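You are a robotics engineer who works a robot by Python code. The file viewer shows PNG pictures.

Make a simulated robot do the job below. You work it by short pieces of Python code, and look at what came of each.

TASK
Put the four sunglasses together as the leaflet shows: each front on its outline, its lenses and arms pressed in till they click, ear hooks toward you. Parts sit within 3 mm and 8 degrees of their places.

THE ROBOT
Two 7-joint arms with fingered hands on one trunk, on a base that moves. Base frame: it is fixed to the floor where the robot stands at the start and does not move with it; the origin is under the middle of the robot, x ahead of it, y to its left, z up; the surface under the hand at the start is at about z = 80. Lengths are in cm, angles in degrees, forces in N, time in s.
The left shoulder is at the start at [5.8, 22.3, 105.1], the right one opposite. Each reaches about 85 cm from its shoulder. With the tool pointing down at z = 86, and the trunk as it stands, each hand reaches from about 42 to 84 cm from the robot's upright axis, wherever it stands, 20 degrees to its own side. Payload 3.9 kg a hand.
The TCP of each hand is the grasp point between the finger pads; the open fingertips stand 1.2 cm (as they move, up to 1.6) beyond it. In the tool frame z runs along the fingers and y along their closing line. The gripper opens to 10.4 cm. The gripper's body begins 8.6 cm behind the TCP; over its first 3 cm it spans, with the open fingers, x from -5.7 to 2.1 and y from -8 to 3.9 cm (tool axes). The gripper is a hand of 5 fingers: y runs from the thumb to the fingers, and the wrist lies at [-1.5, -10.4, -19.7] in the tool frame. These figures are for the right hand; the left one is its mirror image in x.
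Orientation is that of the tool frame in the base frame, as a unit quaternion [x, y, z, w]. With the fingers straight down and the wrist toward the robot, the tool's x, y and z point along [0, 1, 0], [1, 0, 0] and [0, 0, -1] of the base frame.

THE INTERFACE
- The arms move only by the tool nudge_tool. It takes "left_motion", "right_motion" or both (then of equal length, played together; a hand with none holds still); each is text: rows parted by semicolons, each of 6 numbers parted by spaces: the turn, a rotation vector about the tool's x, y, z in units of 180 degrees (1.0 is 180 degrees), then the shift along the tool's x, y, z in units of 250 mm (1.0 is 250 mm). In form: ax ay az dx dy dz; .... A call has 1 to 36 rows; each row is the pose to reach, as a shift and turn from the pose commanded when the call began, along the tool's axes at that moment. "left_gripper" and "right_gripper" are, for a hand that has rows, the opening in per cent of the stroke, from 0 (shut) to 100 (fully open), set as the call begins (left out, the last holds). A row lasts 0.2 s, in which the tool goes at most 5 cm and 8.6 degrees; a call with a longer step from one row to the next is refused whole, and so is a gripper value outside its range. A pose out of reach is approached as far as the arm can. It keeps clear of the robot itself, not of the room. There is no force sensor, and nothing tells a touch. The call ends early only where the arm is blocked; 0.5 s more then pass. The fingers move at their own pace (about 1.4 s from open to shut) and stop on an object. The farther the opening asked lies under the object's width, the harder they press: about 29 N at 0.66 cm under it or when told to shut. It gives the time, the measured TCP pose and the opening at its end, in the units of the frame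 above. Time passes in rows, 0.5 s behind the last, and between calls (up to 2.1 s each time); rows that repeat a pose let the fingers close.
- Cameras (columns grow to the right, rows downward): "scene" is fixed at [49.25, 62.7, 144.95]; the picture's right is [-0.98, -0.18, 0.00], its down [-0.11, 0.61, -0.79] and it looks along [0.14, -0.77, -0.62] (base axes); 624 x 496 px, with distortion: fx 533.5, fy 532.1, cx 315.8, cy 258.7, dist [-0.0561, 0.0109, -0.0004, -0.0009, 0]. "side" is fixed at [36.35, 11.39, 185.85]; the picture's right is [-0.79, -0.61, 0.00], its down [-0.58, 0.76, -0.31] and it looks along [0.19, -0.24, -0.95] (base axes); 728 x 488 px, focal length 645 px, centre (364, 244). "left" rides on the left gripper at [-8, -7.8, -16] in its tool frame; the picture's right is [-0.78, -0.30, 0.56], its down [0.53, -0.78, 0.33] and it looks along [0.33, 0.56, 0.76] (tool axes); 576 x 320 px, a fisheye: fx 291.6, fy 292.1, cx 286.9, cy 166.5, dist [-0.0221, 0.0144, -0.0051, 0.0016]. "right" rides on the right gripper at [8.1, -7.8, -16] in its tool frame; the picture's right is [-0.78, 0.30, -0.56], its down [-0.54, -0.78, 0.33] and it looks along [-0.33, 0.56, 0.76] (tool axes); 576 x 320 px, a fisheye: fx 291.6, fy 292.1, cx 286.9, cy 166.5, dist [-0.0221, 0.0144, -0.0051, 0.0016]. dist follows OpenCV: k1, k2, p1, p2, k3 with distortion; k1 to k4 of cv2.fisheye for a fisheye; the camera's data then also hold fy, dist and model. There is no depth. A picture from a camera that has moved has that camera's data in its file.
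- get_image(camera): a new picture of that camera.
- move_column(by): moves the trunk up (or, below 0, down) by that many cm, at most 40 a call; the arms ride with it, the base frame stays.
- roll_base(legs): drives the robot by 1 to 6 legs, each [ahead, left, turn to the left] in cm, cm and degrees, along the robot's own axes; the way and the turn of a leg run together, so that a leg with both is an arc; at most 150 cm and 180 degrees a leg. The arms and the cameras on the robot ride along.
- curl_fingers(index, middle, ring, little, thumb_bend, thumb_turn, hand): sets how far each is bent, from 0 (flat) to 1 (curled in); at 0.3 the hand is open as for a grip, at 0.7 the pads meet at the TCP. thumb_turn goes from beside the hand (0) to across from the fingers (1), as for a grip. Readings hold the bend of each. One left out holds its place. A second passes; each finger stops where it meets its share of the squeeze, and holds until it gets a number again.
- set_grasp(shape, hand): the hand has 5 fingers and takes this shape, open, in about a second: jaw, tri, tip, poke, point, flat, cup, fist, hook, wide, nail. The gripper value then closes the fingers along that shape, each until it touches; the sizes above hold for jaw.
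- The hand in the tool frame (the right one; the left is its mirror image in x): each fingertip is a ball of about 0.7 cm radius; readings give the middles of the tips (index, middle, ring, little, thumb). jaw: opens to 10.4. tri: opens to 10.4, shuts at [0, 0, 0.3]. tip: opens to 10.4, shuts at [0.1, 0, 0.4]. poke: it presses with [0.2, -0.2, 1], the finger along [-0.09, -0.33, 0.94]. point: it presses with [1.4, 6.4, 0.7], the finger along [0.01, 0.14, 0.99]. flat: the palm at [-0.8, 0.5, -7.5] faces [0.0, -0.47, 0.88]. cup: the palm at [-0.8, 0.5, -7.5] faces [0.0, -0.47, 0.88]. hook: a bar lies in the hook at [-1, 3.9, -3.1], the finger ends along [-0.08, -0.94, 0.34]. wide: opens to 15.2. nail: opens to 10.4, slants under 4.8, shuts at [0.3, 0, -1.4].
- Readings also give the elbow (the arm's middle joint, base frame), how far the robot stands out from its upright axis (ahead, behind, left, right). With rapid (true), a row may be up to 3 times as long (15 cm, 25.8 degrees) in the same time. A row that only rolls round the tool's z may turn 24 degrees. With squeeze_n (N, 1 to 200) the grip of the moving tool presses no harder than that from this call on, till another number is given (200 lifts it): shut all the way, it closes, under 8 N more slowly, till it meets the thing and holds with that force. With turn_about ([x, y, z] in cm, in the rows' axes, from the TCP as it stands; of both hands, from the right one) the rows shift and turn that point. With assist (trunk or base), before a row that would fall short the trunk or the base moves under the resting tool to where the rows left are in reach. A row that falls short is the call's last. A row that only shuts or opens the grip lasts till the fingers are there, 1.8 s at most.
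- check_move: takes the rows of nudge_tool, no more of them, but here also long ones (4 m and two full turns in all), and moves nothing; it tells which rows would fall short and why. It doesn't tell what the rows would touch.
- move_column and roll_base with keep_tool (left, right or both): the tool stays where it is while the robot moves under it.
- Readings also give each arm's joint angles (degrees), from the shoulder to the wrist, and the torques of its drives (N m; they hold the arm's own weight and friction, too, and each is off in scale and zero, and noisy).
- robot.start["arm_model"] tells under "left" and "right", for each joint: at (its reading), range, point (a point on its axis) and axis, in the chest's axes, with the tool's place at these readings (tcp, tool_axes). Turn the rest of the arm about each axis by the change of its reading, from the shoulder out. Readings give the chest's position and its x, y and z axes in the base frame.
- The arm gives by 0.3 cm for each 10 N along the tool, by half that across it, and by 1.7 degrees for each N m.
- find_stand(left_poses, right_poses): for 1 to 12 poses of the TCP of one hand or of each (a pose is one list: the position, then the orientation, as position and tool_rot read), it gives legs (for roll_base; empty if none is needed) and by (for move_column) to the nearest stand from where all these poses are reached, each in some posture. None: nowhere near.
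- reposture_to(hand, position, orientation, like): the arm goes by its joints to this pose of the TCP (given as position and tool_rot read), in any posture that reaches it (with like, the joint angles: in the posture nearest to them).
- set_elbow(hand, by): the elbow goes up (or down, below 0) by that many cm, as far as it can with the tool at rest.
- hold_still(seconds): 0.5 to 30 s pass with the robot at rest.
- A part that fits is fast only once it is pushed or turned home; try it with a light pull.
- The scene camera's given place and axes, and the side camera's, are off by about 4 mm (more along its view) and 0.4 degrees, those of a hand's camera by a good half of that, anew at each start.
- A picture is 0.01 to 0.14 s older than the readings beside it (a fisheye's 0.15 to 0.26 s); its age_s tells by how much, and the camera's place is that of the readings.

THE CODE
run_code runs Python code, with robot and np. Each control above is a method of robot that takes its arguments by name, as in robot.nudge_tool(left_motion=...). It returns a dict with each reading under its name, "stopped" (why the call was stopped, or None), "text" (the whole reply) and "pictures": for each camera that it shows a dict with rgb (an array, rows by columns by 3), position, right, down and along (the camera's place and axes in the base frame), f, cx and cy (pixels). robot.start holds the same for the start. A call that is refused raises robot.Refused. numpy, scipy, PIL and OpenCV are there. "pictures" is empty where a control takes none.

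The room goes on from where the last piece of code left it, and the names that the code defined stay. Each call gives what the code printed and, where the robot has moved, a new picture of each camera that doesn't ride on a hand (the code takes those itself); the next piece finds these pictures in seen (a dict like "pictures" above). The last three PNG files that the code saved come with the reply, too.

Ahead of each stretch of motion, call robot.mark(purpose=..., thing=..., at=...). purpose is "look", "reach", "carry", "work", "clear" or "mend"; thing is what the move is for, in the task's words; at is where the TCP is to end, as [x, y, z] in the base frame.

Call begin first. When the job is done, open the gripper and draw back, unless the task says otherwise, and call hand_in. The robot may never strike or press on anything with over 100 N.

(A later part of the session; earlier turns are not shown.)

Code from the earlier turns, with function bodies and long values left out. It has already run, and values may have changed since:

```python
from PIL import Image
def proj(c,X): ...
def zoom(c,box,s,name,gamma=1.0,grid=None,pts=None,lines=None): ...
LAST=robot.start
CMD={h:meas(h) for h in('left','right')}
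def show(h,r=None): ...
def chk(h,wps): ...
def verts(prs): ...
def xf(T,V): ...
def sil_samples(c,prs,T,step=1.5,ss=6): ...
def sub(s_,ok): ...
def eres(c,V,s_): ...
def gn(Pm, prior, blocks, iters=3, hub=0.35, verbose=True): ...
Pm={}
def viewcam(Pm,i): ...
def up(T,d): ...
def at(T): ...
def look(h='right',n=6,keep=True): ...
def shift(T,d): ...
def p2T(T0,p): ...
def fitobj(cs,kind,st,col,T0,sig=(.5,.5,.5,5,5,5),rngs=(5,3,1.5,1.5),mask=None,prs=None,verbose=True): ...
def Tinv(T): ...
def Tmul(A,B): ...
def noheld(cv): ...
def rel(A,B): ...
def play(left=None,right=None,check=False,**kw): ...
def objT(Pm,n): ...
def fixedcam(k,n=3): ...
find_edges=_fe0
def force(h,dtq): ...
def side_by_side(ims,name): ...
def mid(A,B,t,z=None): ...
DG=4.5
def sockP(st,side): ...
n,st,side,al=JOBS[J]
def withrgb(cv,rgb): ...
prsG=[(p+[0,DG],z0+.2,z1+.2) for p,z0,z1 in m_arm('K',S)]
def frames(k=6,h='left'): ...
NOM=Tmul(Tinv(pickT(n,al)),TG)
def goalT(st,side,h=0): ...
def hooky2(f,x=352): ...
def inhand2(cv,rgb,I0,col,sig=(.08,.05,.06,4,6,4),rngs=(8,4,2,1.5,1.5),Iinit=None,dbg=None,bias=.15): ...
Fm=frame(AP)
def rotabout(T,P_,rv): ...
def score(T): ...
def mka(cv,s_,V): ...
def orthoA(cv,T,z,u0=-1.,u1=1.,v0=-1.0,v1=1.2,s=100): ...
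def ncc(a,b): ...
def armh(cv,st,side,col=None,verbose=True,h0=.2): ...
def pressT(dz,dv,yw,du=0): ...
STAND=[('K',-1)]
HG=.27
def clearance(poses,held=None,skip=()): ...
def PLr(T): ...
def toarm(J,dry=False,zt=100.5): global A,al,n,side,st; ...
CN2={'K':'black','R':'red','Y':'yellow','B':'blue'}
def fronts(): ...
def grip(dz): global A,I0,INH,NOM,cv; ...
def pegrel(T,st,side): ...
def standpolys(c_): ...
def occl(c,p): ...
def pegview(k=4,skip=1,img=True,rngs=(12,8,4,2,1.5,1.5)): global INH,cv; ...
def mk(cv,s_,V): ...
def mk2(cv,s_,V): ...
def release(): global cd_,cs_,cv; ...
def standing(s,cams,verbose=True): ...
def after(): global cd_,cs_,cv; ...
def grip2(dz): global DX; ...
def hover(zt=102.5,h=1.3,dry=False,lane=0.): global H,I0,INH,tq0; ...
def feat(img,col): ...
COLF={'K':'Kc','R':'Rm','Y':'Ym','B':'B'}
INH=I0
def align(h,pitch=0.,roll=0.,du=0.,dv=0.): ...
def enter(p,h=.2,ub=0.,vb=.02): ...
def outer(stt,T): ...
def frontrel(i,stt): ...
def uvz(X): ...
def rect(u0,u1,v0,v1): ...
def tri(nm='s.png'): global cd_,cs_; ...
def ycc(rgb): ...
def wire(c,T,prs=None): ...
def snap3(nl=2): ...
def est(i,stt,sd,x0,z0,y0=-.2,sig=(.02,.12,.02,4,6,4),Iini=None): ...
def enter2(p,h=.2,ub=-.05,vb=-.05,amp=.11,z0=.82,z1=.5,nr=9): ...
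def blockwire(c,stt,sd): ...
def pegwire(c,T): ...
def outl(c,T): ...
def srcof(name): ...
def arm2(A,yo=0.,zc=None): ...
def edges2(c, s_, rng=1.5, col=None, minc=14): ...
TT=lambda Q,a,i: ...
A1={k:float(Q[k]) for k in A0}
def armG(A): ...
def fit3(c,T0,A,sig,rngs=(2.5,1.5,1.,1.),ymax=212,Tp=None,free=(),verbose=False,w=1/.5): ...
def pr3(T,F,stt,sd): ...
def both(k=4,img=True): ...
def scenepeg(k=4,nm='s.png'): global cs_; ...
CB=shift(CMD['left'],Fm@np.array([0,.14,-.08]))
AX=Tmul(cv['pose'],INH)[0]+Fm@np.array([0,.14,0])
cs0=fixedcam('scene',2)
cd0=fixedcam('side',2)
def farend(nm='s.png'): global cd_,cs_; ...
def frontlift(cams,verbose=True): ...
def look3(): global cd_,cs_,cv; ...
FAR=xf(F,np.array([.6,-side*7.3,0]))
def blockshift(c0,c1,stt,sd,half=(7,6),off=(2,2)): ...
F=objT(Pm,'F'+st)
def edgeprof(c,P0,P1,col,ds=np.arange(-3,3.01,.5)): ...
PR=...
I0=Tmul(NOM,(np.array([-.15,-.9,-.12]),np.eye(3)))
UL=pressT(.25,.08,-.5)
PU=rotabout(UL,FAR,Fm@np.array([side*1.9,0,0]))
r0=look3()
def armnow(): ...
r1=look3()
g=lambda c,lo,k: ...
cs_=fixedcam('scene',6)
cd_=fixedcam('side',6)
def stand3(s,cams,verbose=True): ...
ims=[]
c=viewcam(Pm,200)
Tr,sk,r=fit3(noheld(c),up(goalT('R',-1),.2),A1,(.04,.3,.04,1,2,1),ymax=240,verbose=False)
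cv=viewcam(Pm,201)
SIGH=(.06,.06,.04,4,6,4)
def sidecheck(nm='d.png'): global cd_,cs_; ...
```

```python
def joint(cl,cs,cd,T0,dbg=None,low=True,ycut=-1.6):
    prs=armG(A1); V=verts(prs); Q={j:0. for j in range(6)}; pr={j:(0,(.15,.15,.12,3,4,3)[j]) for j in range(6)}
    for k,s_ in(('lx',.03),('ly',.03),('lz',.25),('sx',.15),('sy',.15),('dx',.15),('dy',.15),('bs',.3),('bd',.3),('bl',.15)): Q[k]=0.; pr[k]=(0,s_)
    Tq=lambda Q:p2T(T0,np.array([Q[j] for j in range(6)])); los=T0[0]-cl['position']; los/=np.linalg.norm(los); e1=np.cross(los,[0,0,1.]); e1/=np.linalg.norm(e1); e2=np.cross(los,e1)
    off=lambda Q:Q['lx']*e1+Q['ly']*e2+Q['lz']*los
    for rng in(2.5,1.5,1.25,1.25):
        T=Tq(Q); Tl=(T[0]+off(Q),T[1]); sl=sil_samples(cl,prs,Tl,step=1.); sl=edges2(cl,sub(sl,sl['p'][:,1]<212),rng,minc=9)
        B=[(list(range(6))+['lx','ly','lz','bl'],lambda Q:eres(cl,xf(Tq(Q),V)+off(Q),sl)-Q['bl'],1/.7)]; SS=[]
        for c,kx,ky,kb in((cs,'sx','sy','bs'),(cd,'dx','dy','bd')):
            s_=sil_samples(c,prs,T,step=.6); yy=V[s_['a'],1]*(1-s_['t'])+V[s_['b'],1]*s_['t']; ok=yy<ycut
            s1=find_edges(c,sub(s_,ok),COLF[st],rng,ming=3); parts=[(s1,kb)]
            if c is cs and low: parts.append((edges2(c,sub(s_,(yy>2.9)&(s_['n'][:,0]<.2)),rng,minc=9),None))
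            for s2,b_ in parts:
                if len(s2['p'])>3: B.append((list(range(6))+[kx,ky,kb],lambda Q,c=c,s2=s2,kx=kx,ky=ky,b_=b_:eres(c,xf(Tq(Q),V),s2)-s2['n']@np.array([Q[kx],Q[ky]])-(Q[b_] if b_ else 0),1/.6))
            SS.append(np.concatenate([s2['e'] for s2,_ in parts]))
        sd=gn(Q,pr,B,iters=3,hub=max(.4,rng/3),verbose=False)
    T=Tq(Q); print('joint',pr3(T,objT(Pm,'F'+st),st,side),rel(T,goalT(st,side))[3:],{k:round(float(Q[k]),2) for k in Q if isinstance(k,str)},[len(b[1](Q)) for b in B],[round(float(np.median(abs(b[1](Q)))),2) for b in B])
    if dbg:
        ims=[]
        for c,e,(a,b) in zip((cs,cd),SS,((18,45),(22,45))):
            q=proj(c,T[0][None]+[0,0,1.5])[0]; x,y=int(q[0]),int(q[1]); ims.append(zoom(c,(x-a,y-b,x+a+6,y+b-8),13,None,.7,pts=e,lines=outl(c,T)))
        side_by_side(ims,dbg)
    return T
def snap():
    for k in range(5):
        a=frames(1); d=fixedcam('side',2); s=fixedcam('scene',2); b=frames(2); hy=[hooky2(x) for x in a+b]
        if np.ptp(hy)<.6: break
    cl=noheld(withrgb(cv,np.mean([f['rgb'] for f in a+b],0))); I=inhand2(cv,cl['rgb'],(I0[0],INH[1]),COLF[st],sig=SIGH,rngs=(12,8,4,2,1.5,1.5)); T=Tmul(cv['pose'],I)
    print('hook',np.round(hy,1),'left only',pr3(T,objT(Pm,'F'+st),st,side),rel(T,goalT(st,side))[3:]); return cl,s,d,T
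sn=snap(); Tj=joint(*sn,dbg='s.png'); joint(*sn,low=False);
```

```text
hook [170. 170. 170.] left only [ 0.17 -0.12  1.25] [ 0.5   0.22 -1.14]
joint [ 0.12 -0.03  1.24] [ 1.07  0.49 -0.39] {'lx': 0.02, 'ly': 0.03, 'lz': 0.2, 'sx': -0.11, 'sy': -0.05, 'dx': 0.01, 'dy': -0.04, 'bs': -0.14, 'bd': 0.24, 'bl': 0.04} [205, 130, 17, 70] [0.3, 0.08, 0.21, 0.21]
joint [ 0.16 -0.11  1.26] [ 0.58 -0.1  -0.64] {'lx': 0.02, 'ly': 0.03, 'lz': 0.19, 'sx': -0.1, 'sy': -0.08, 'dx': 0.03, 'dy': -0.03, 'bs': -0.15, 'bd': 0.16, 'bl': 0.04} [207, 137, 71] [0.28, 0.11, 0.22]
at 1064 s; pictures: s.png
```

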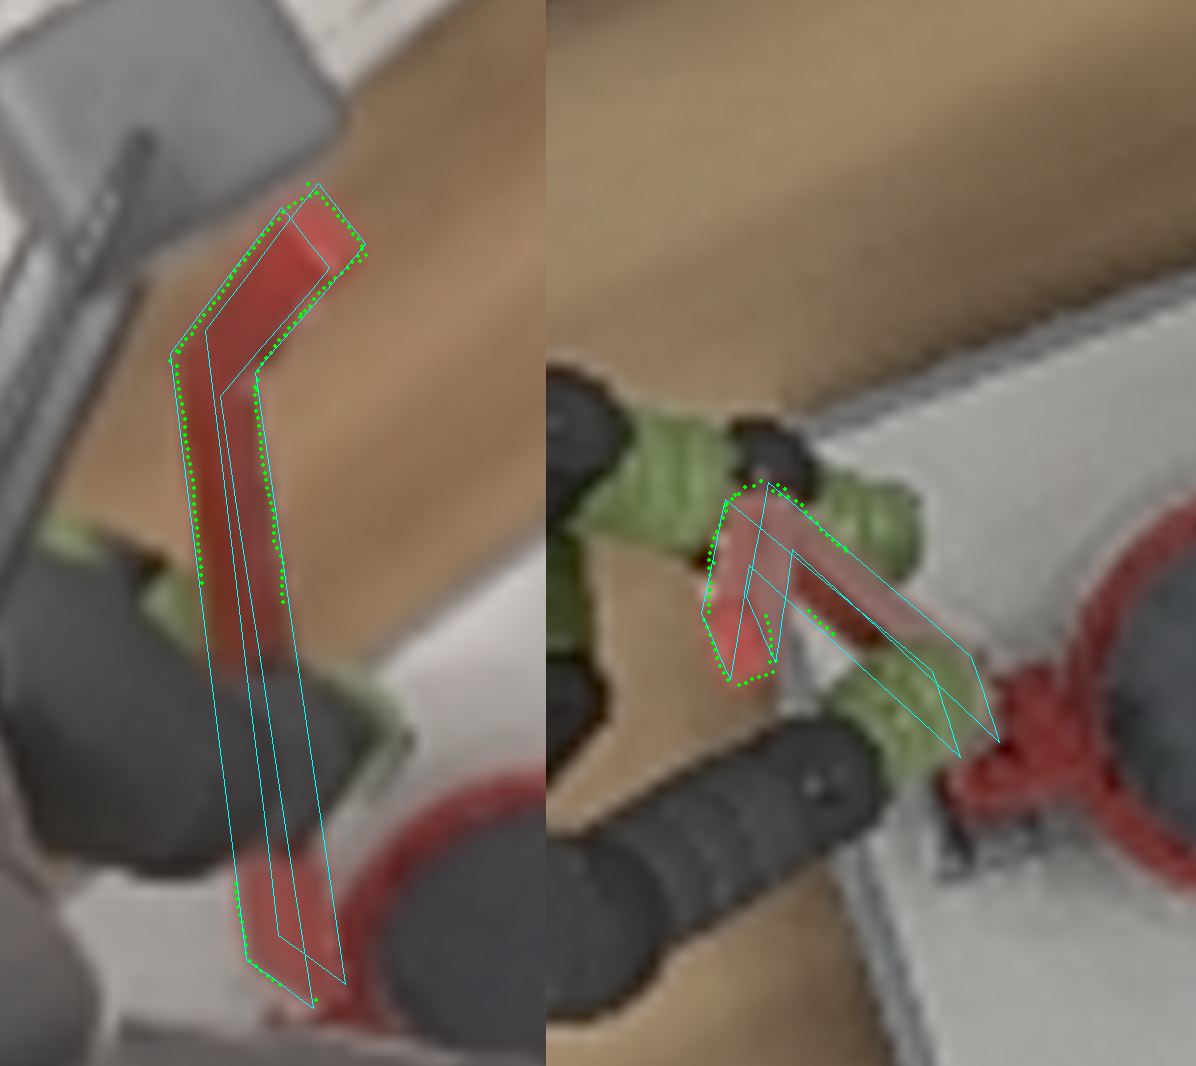

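```python
def usesnap(sn):
    global cv,INH
    cv=withrgb(cv,sn[0]['rgb']); INH=Tmul(Tinv(cv['pose']),sn[3]); return pegrel(sn[3],st,side)
p=usesnap(sn); print(p); tq0=np.array(LAST['left_joint torques'])
enter2(p,h=.25,ub=.05,vb=-.08,amp=.13,z0=.88,z1=.6,nr=9); p=both()
```

```text
[ 0.17 -0.13  1.25]
hook 170.0 170.0 0
left t 1070.2 pos [72.84 11.49 88.06] meas-cmd [-0.09 -0.13  0.27] [-0.08  0.05 -0.1 ] w 0.63 q [150.6, 112.3, -111.7, 53.8, 115.5, -83.2, -13.5]
n 701 mad 0.247 step 0.001
view 206 [-0.03 -0.07 -0.08 -0.03  0.02 -0.06] true-cmd [-0.07 -0.22  0.14 -0.23 -0.02 -0.1 ]
hook [163.3, 163.4, 163.3, 163.4] inh [-0.04 -0.21 -0.09  3.34  0.21 -0.09] PEG u,v / shoulder z [0.05 0.07 0.61] tilt [ 3.45  1.8  -0.28] F [-1.2  0.5  6.9]
new [0.1  0.05 0.5 ] [ 3.55  1.57 -0.01] front [ 0.04  0.02 -0.  ]
at 1073 s; pictures: scene, side, l.png
```

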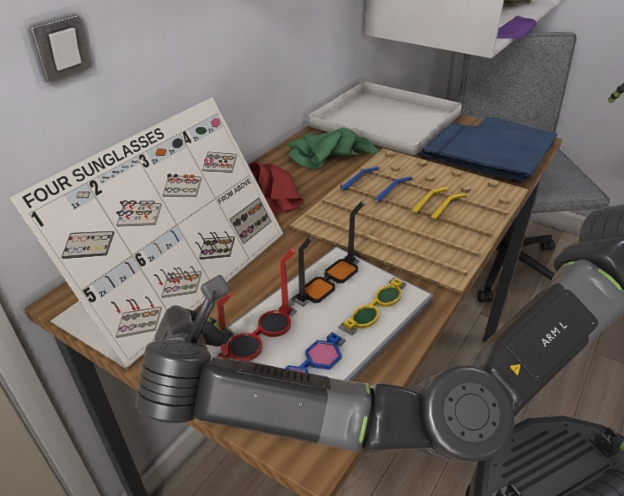

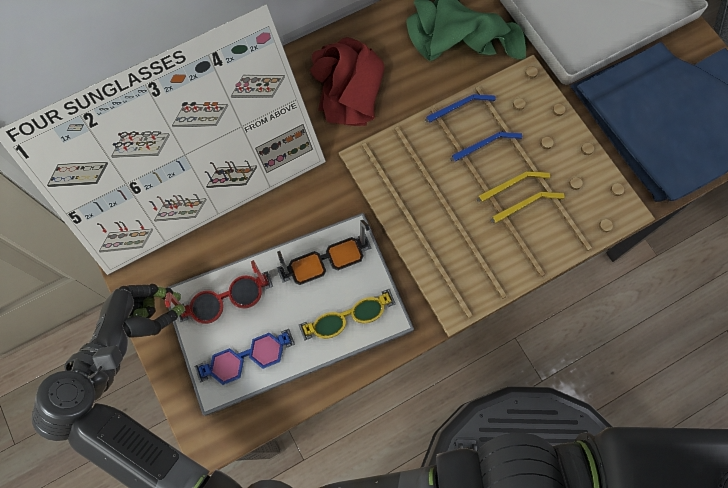

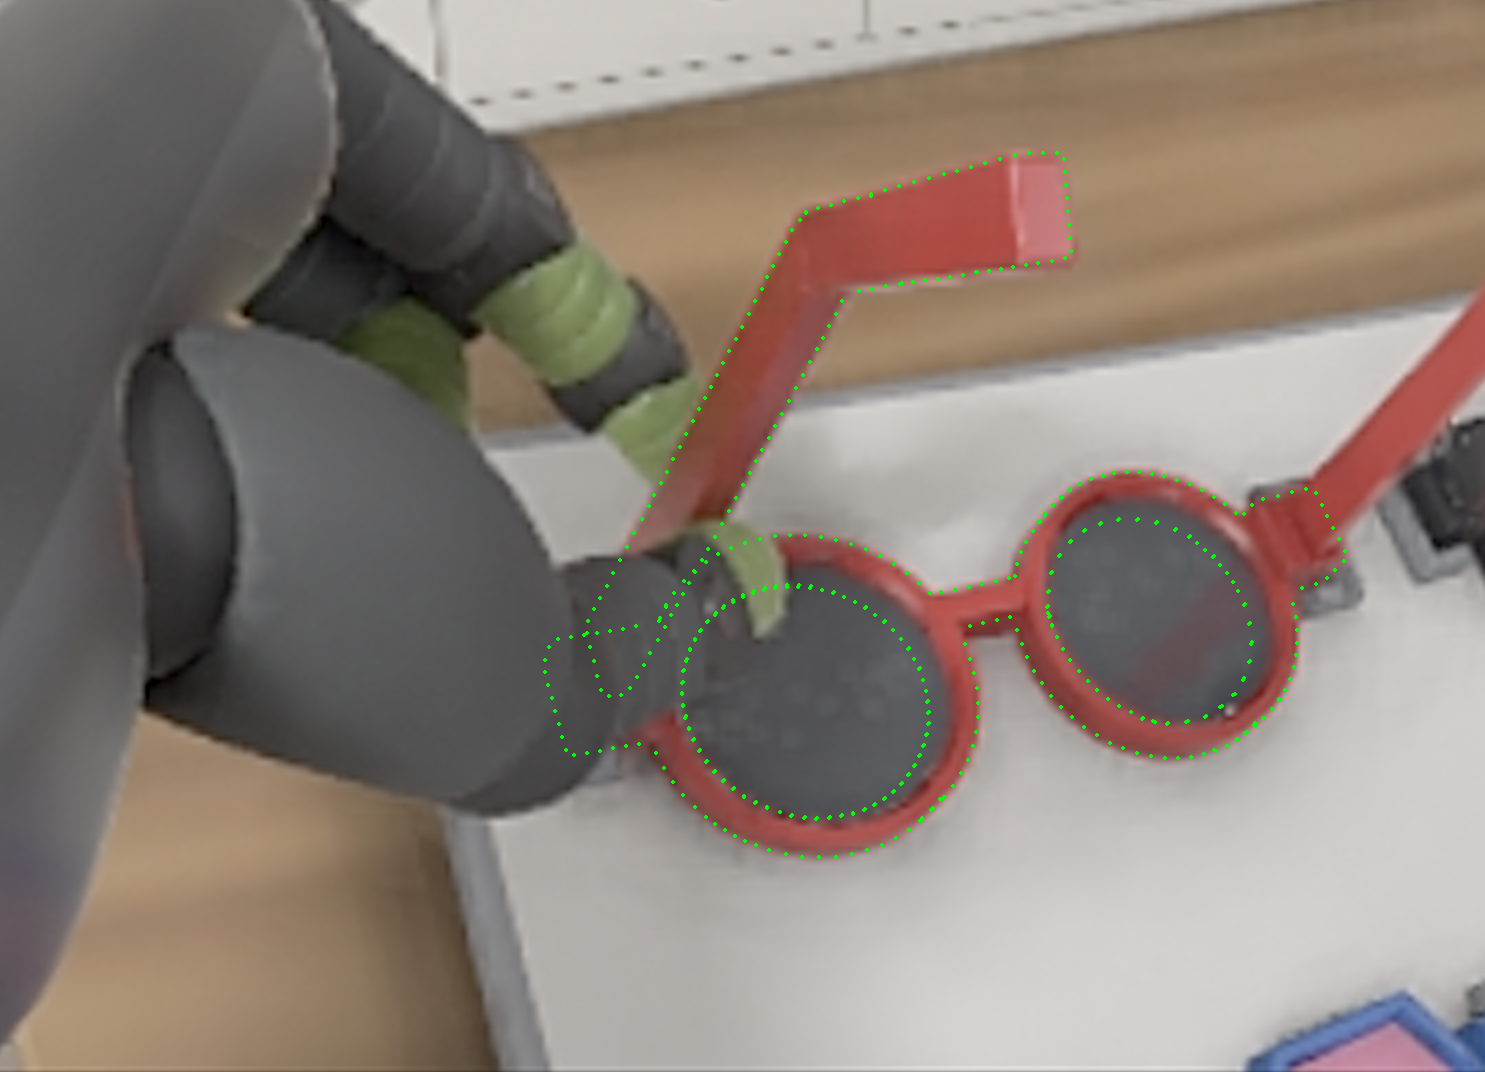

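```python
C0=CMD['left']; T=Tmul(cv['pose'],INH); X=xf(T,np.array([0,DG+.45,0])); G=goalT(st,side)
CA=shift(rotabout(C0,X,G[1]@np.array([-2.2,0,0])),Fm@np.array([0,-.15,.62])); print(np.round((CA[0]-C0[0])@Fm,2), 'fits J5?',chk('left',[CA]))
robot.mark(purpose='mend',thing=CN2[st]+' arm',at=at(CA))
play(left=[up(C0,.25),up(C0,.5),mid(up(C0,.62),CA,.4),mid(up(C0,.62),CA,.8),CA,CA,CA]); show('left'); tq0=np.array(LAST['left_joint torques'])
I0=Tmul(NOM,(np.array([-.12,-.14,-.02]),np.eye(3))); p=both(3); sn=snap(); Tj=joint(*sn,dbg='s.png')
```

```text
[-0.    0.04  0.61] fits J5? every row is in reach
left fingertips at the last pose, as now bent (base frame): [[73.4, 10.8, 88.2], [75.0, 16.0, 91.5], [75.6, 17.6, 90.7], [76.1, 18.7, 90.2], [71.8, 11.8, 88.3]]
left t 1076.9 pos [72.9  11.58 88.33] meas-cmd [-0.04 -0.08 -0.06] [-0.1   0.12  0.06] w 0.53 q [151.3, 111.8, -112.4, 52.1, 117.0, -84.1, -13.3]
n 666 mad 0.283 step 0.001
view 207 [ 0.   -0.09 -0.1   0.   -0.   -0.08] true-cmd [-0.01 -0.21 -0.21 -0.08  0.06  0.03]
hook [169.4, 169.3, 169.2] inh [-0.08 -0.2  -0.02  2.42  0.34 -1.84] PEG u,v / shoulder z [ 0.2  -0.05  0.87] tilt [ 0.4   1.78 -1.91] F [-0. -0. -0.]
new [0.1  0.04 0.84] [ 0.71  2.09 -1.35] front [ 0.03  0.03 -0.  ]
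hook [172.4 172.4 172.4] left only [0.15 0.02 0.83] [ 1.09  0.96 -2.19]
joint [0.16 0.06 0.89] [ 1.27  0.95 -1.9 ] {'lx': 0.03, 'ly': 0.05, 'lz': 0.21, 'sx': -0.06, 'sy': -0.08, 'dx': -0.03, 'dy': -0.1, 'bs': -0.15, 'bd': 0.26, 'bl': 0.08} [215, 125, 19, 71] [0.16, 0.11, 0.6, 0.2]
at 1088 s; pictures: scene, side, l.png, s.png
```

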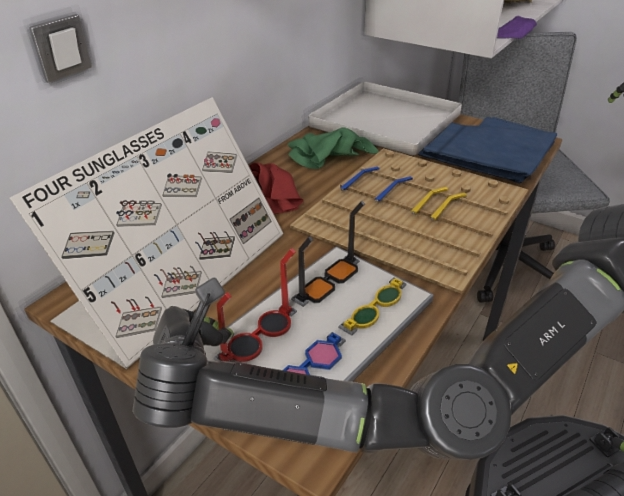

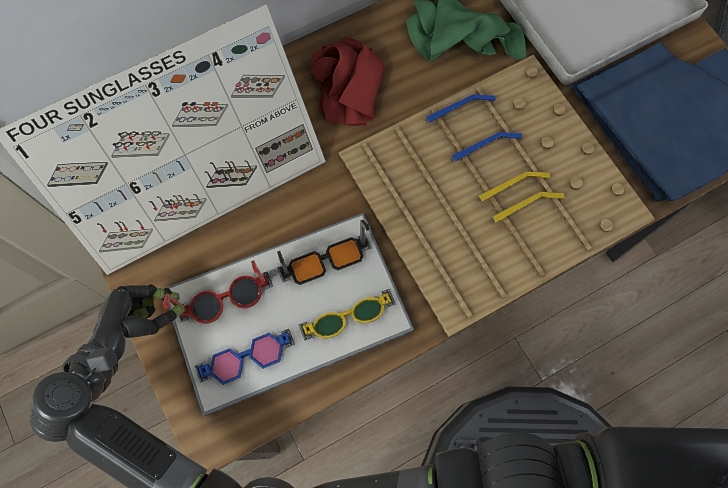

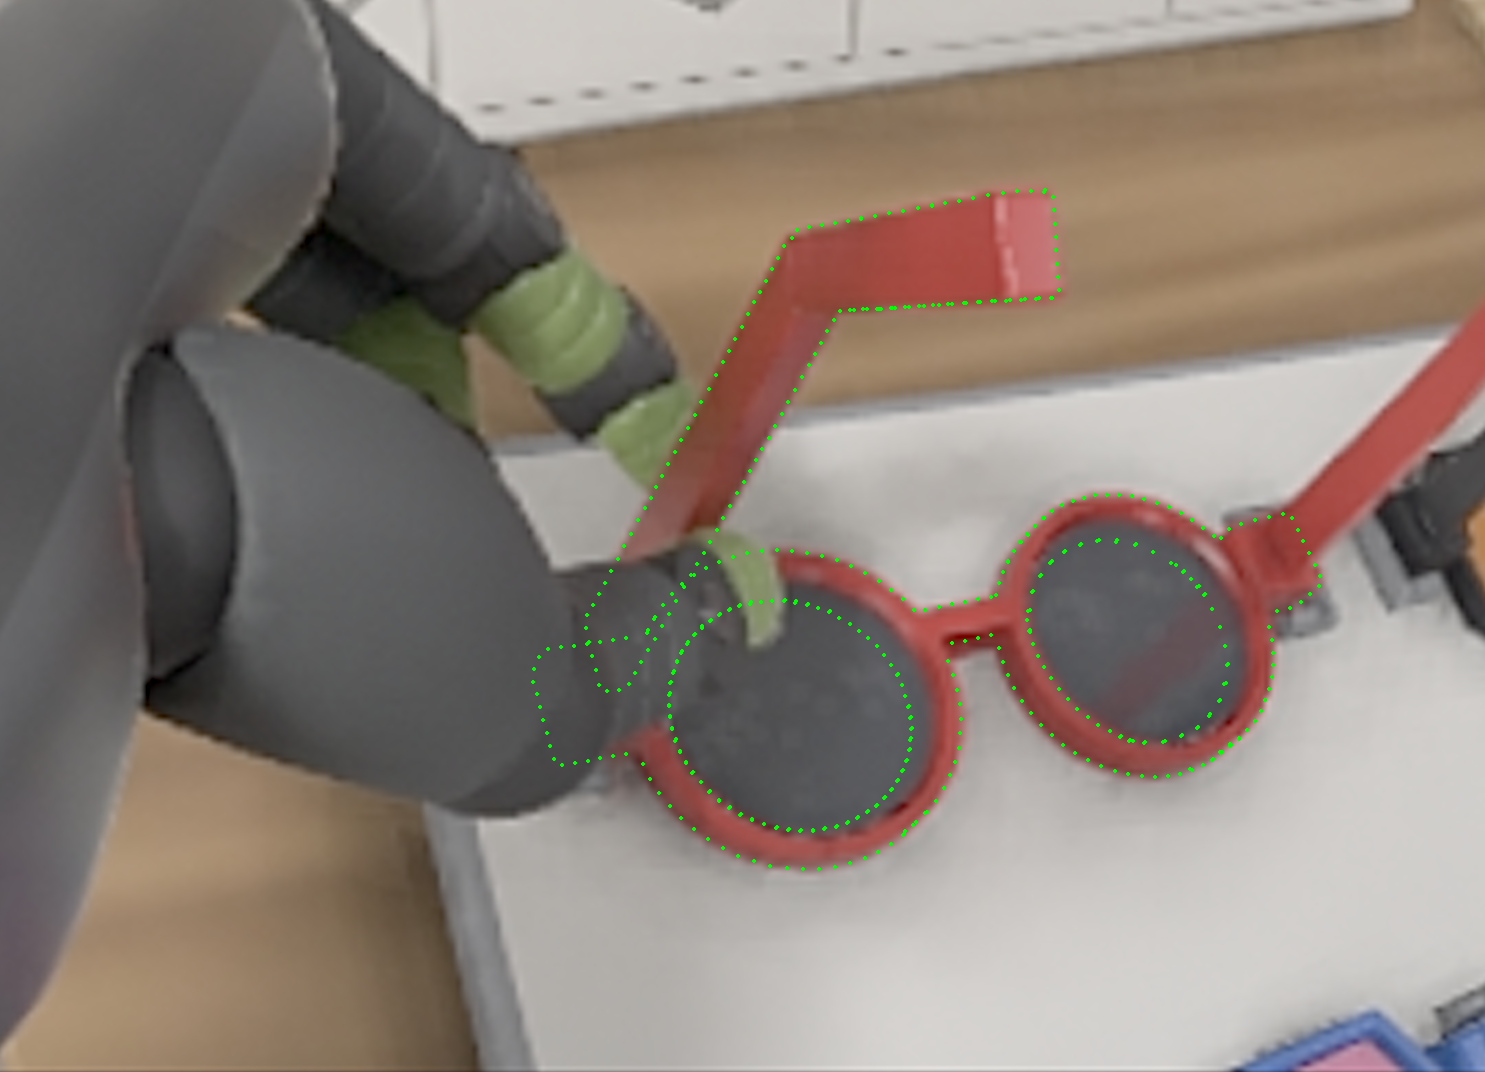

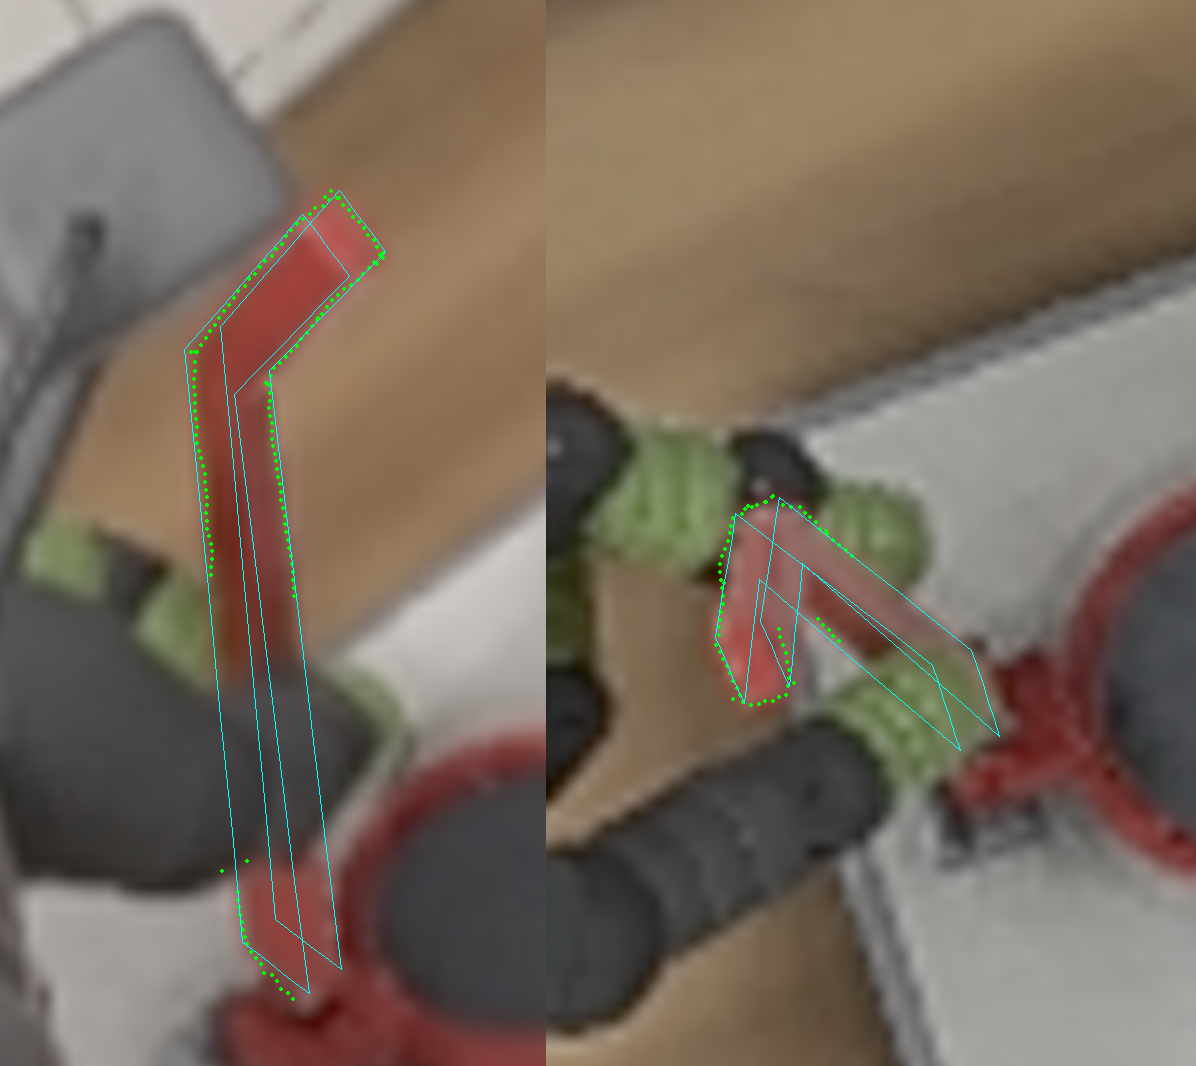

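```python
def enter3(p,h=.25,ub=.05,vb=-.09):
    ref=hooky2(cv)
    for k in range(8):
        a,b=[hooky2(x) for x in frames(2)]
        if abs(a-b)<.3 and abs(b-ref)<3.5: break
    du,dv=ub-p[0]-(b-ref)*.024,vb-p[1]; print('hook',round(ref,1),round(b,1),k,'shift',round(du,2),round(dv,2))
    robot.mark(purpose='work',thing=CN2[st]+' arm',at=at(up(CMD['left'],HG-p[2]))); C0=CMD['left']; zs=min(p[2],.86)
    seq=[(du*.9,dv*.9,(p[2]+zs)/2),(du*1.1,dv*1.1,zs),(du,dv,zs-.08)]+[(du,dv,zs+(h-zs)*f) for f in(.35,.6,.85,1,1)]
    play(left=[shift(C0,Fm@np.array([x,y,z-p[2]])) for x,y,z in seq]); show('left')
p=usesnap(sn); enter3(p,.25,ub=.06,vb=-.09); p=both()
```

```text
hook 172.4 169.4 0 shift -0.02 -0.1
left t 1093.2 pos [72.72 11.39 87.86] meas-cmd [-0.16 -0.19  0.05] [-0.1   0.12  0.06] w 0.62 q [151.4, 112.4, -112.9, 52.7, 117.1, -83.5, -13.4]
n 672 mad 0.264 step 0.001
view 208 [ 0.04 -0.1  -0.1   0.03 -0.03 -0.05] true-cmd [-0.04 -0.28 -0.08 -0.08  0.09  0.03]
hook [163.3, 167.1, 167.3, 167.5] inh [-0.12 -0.16 -0.06  4.29 -0.19 -0.6 ] PEG u,v / shoulder z [ 0.03 -0.11  0.38] tilt [ 2.27  1.27 -0.64] F [ 0.1 -0.6 -0.5]
new [ 0.03 -0.08  0.18] [2.8  1.38 0.13] front [ 0.03  0.02 -0.  ]
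at 1096 s; pictures: scene, side, l.png
```

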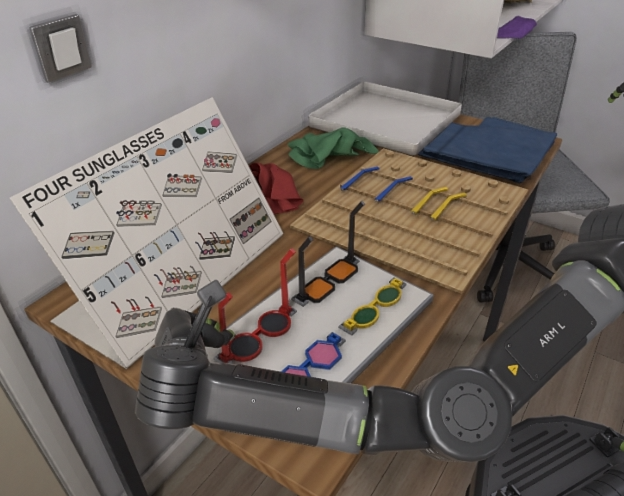

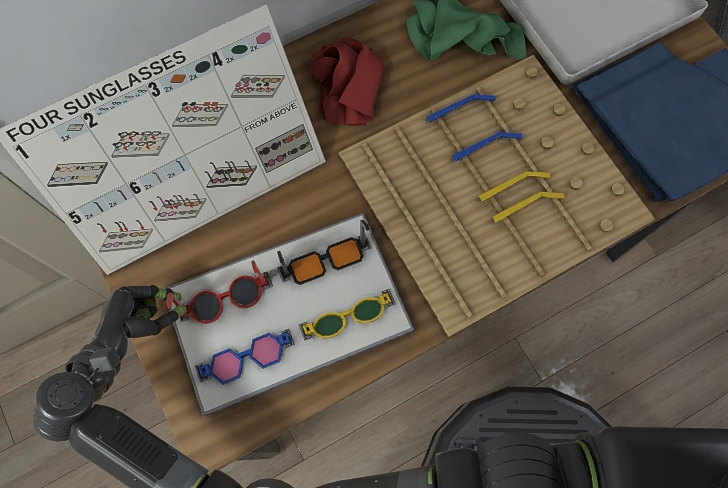

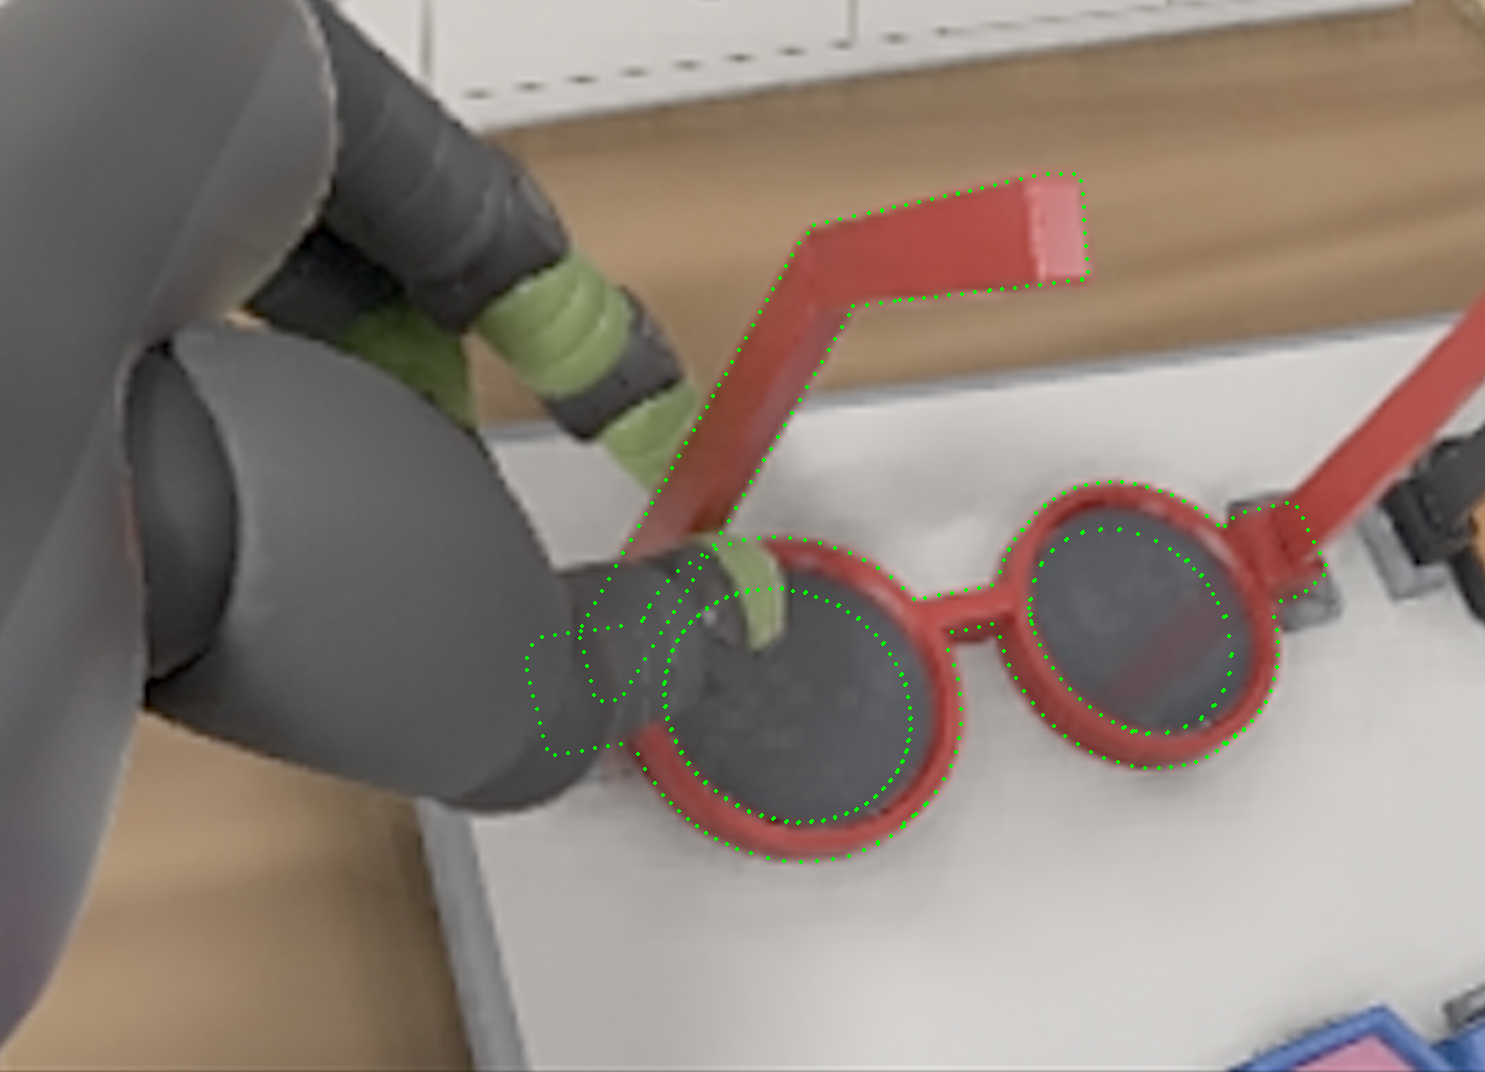

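```python
def presshome(dv0,dvk,dz=1.85,ywk=2.,du0=0.,z0=.08):
    global CB,AX,tq0,cs0,cd0,PR,I0,SIGH,p
    CB=shift(CMD['left'],Fm@np.array([du0,dv0,-z0])); AX=Tmul(cv['pose'],INH)[0]+Fm@np.array([du0,dv0,0]); tq0=np.array(LAST['left_joint torques'])
    cs0=fixedcam('scene',2); cd0=fixedcam('side',2)
    robot.mark(purpose='work',thing=CN2[st]+' arm',at=at(up(CB,-.3)))
    PR=[(d,dvk*d/dz,ywk*d) for d in np.array([0,.1,.25,.42,.59,.76,.9,1,1])*dz]
    play(left=[pressT(*x) for x in PR],squeeze_n=29); show('left')
    y=rel(INH,NOM)[1]; I0=Tmul(NOM,(np.array([-.12,y-.5,-.12]),np.eye(3))); SIGH=(.08,.2,.08,4,6,4); p=pegview(3); farend()
presshome(.16,.2)
```

```text
left t 1102.4 pos [72.97 11.73 87.41] meas-cmd [-0.06 -0.18  1.53] [-0.76 -0.48 -0.3 ] w 0.29 q [150.9, 114.5, -112.7, 54.4, 116.8, -80.1, -12.3]
n 619 mad 0.328 step 0.002
view 209 [-0.05 -0.05 -0.21  0.04  0.   -0.04] true-cmd [-0.07 -0.26  1.28 -0.77 -0.51 -0.32]
hook [153.0, 153.1, 153.1] inh [-0.09 -0.4  -0.06  3.01 -4.58  3.2 ] PEG u,v / shoulder z [-0.25  0.11  0.05] tilt [ 0.6  -6.41  2.44] F [-0.2  2.3 23.5]
at 1108 s; pictures: scene, side, l.png, s.png
```

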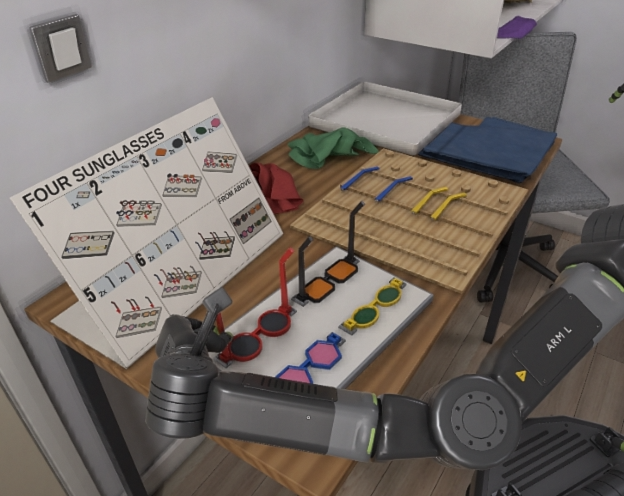

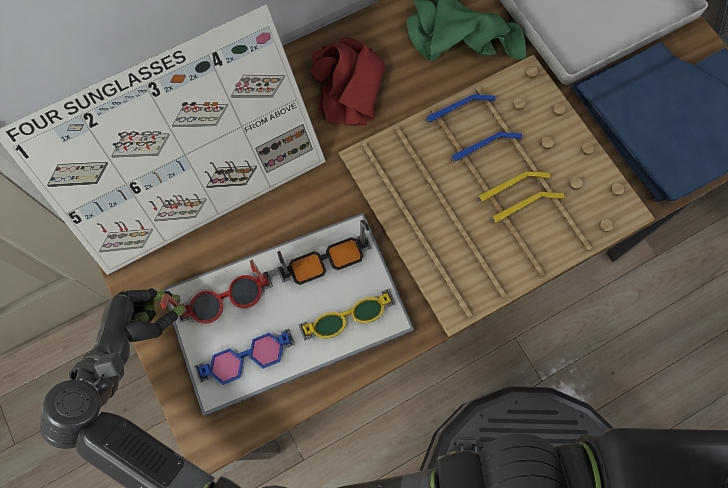

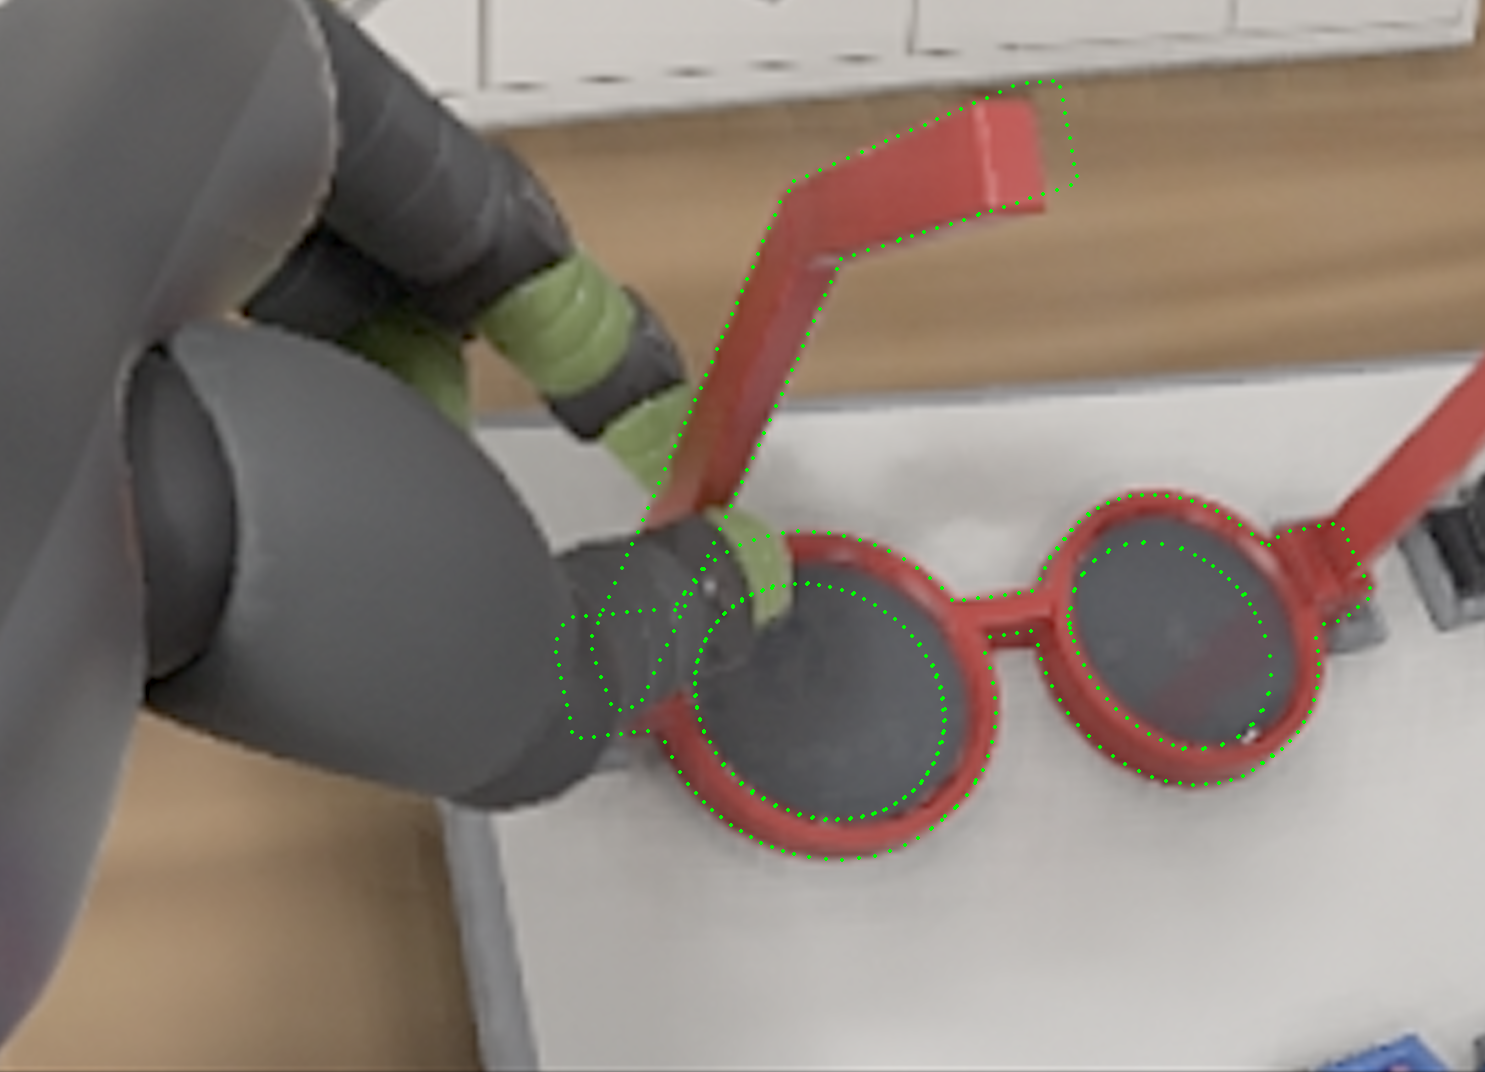

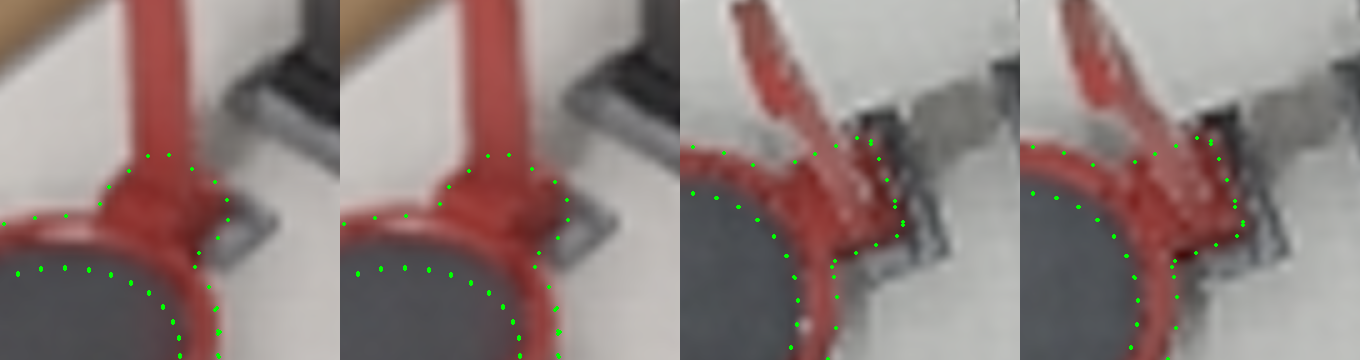

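```python
def pulltest(ang=1.5,zr=.15,yw=0.,dv=.02):
    global UL,PU,FAR,F,r0,r1
    F=objT(Pm,'F'+st); FAR=xf(F,np.array([.6,-side*7.3,0])); UL=pressT(zr,dv,yw); PU=rotabout(UL,FAR,Fm@np.array([side*ang,0,0]))
    play(left=[pressT(*x) for x in PR[-4:1:-1]]+[UL,mid(UL,PU,.45),mid(UL,PU,.85),PU],squeeze_n=12); show('left')
    r1=look3()
    I=inhand2(cv,cv['rgb'],(Tmul(NOM,(np.array([-.13,rel(INH,NOM)[1]+.1,-.08]),np.eye(3)))[0],Tmul(Tinv(cv['pose']),goalT(st,side))[1]),COLF[st],sig=SIGH,rngs=(12,8,4,2,1.5)); T=Tmul(cv['pose'],I)
    print('held',rel(I,NOM),pegrel(T,st,side),rel(T,goalT(st,side))[3:],force('left',np.array(LAST['left_joint torques'])-tq0))
    if (st,-side) in STAND:
        for nm,cams in(('rest',[cs0,cd0]),('pull',r1[:2])):
            G=up(goalT(st,-side),.25); T_=fitobj(cams,'arm',st,st,G,sig=(.1,.1,.1,3,2,3),rngs=(5,3,2,1.5,1.5),prs=prsG,mask=lambda c_,s_,V:V[s_['a'],1]>(2.0 if c_['name']!='scene' else 3.),verbose=False); print(nm,'other arm',rel(T_,G))
    ims=[]
    for c in(cs0,r1[0],cd0,r1[1]):
        q=proj(c,sockP(st,side)[None])[0]; x,y=int(q[0]),int(q[1]); ims.append(zoom(c,(x-11,y-13,x+12,y+15),15,None,.7,lines=blockwire(c,st,side)))
    side_by_side(ims,'s.png')
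pulltest()
```

```text
left t 1112.5 pos [72.82 11.57 87.87] meas-cmd [-0.07 -0.03 -0.09] [-0.01  0.1  -0.12] w 0.51 q [150.3, 112.0, -112.3, 52.9, 116.6, -83.3, -14.1]
n 468 mad 0.257 step 0.0
view 210 [ 0.03  0.   -0.1  -0.01 -0.02 -0.16] true-cmd [ 0.07 -0.07 -0.21 -0.    0.03 -0.24]
held [ -0.04  -0.74   0.04  -6.16 -20.7   -1.51] [ 0.26 -0.47  0.99] [ -6.59 -18.97  -1.34] [-0.6  0.5  0.5]
rest other arm [ 0.01  0.03 -0.    0.12 -0.92  0.36]
pull other arm [-0.05  0.01 -0.15  4.56  1.48 -0.7 ]
at 1118 s; pictures: scene, side, s.png
```

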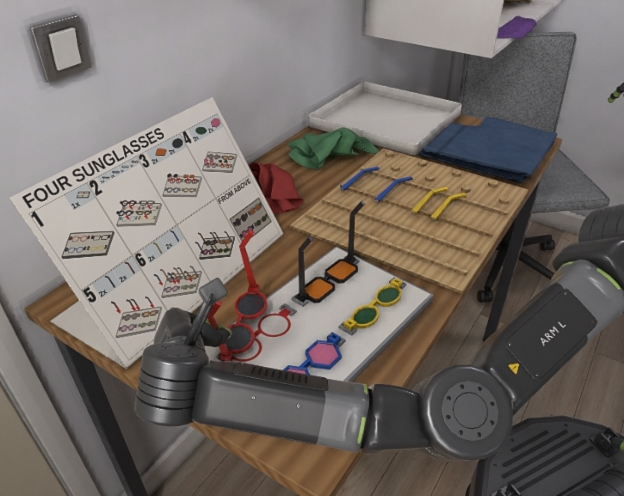

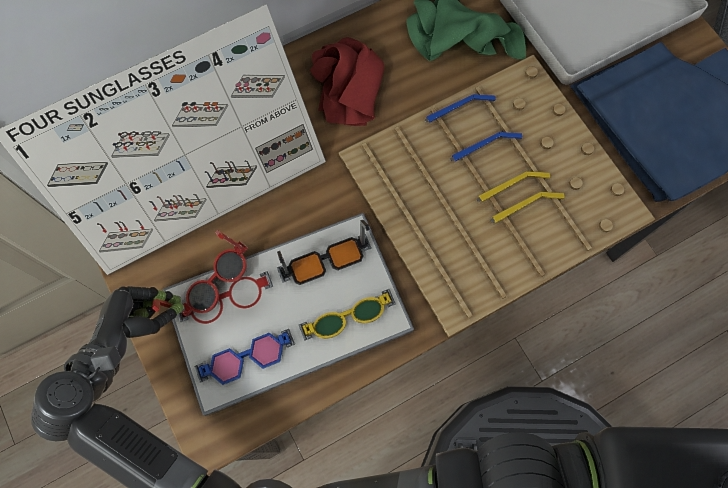

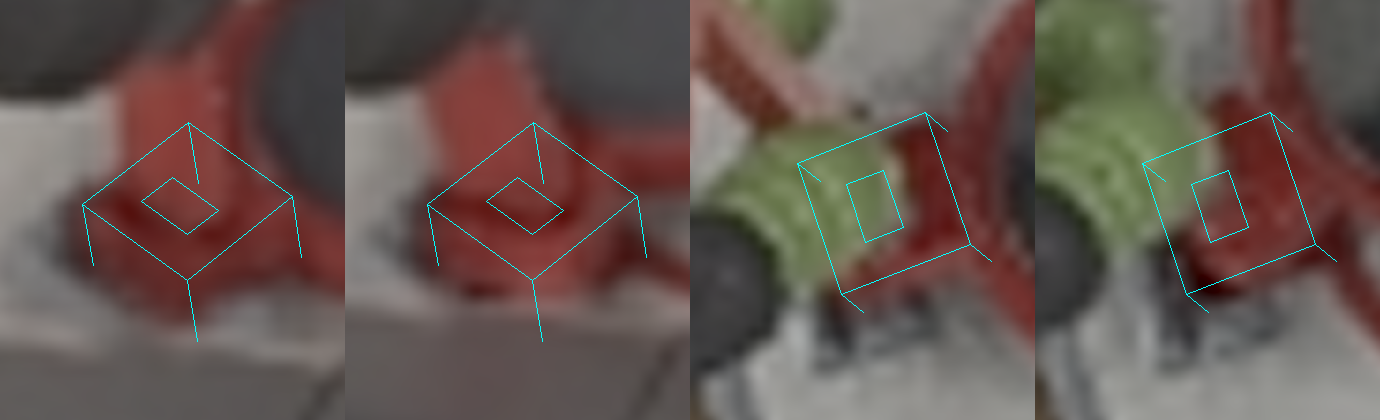

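```python
cl=look('left',3); cl=dict(cl); cs_=fixedcam('scene',3); cd_=fixedcam('side',3)
zoom(cv,(150,60,470,320),4,'l.png',.6)
zoom(cs_,(165,215,325,385),6,'s.png',.7)
zoom(cd_,(110,215,300,345),6,'d.png',.7)
print(np.round(LAST['left_fingertips'],2)[[0,4]], LAST['left_gripper_width'])
```

```text
[[-0.08  0.55  0.39]
 [-0.21 -0.86  0.21]] 0.51
at 1124 s; pictures: l.png, s.png, d.png
```

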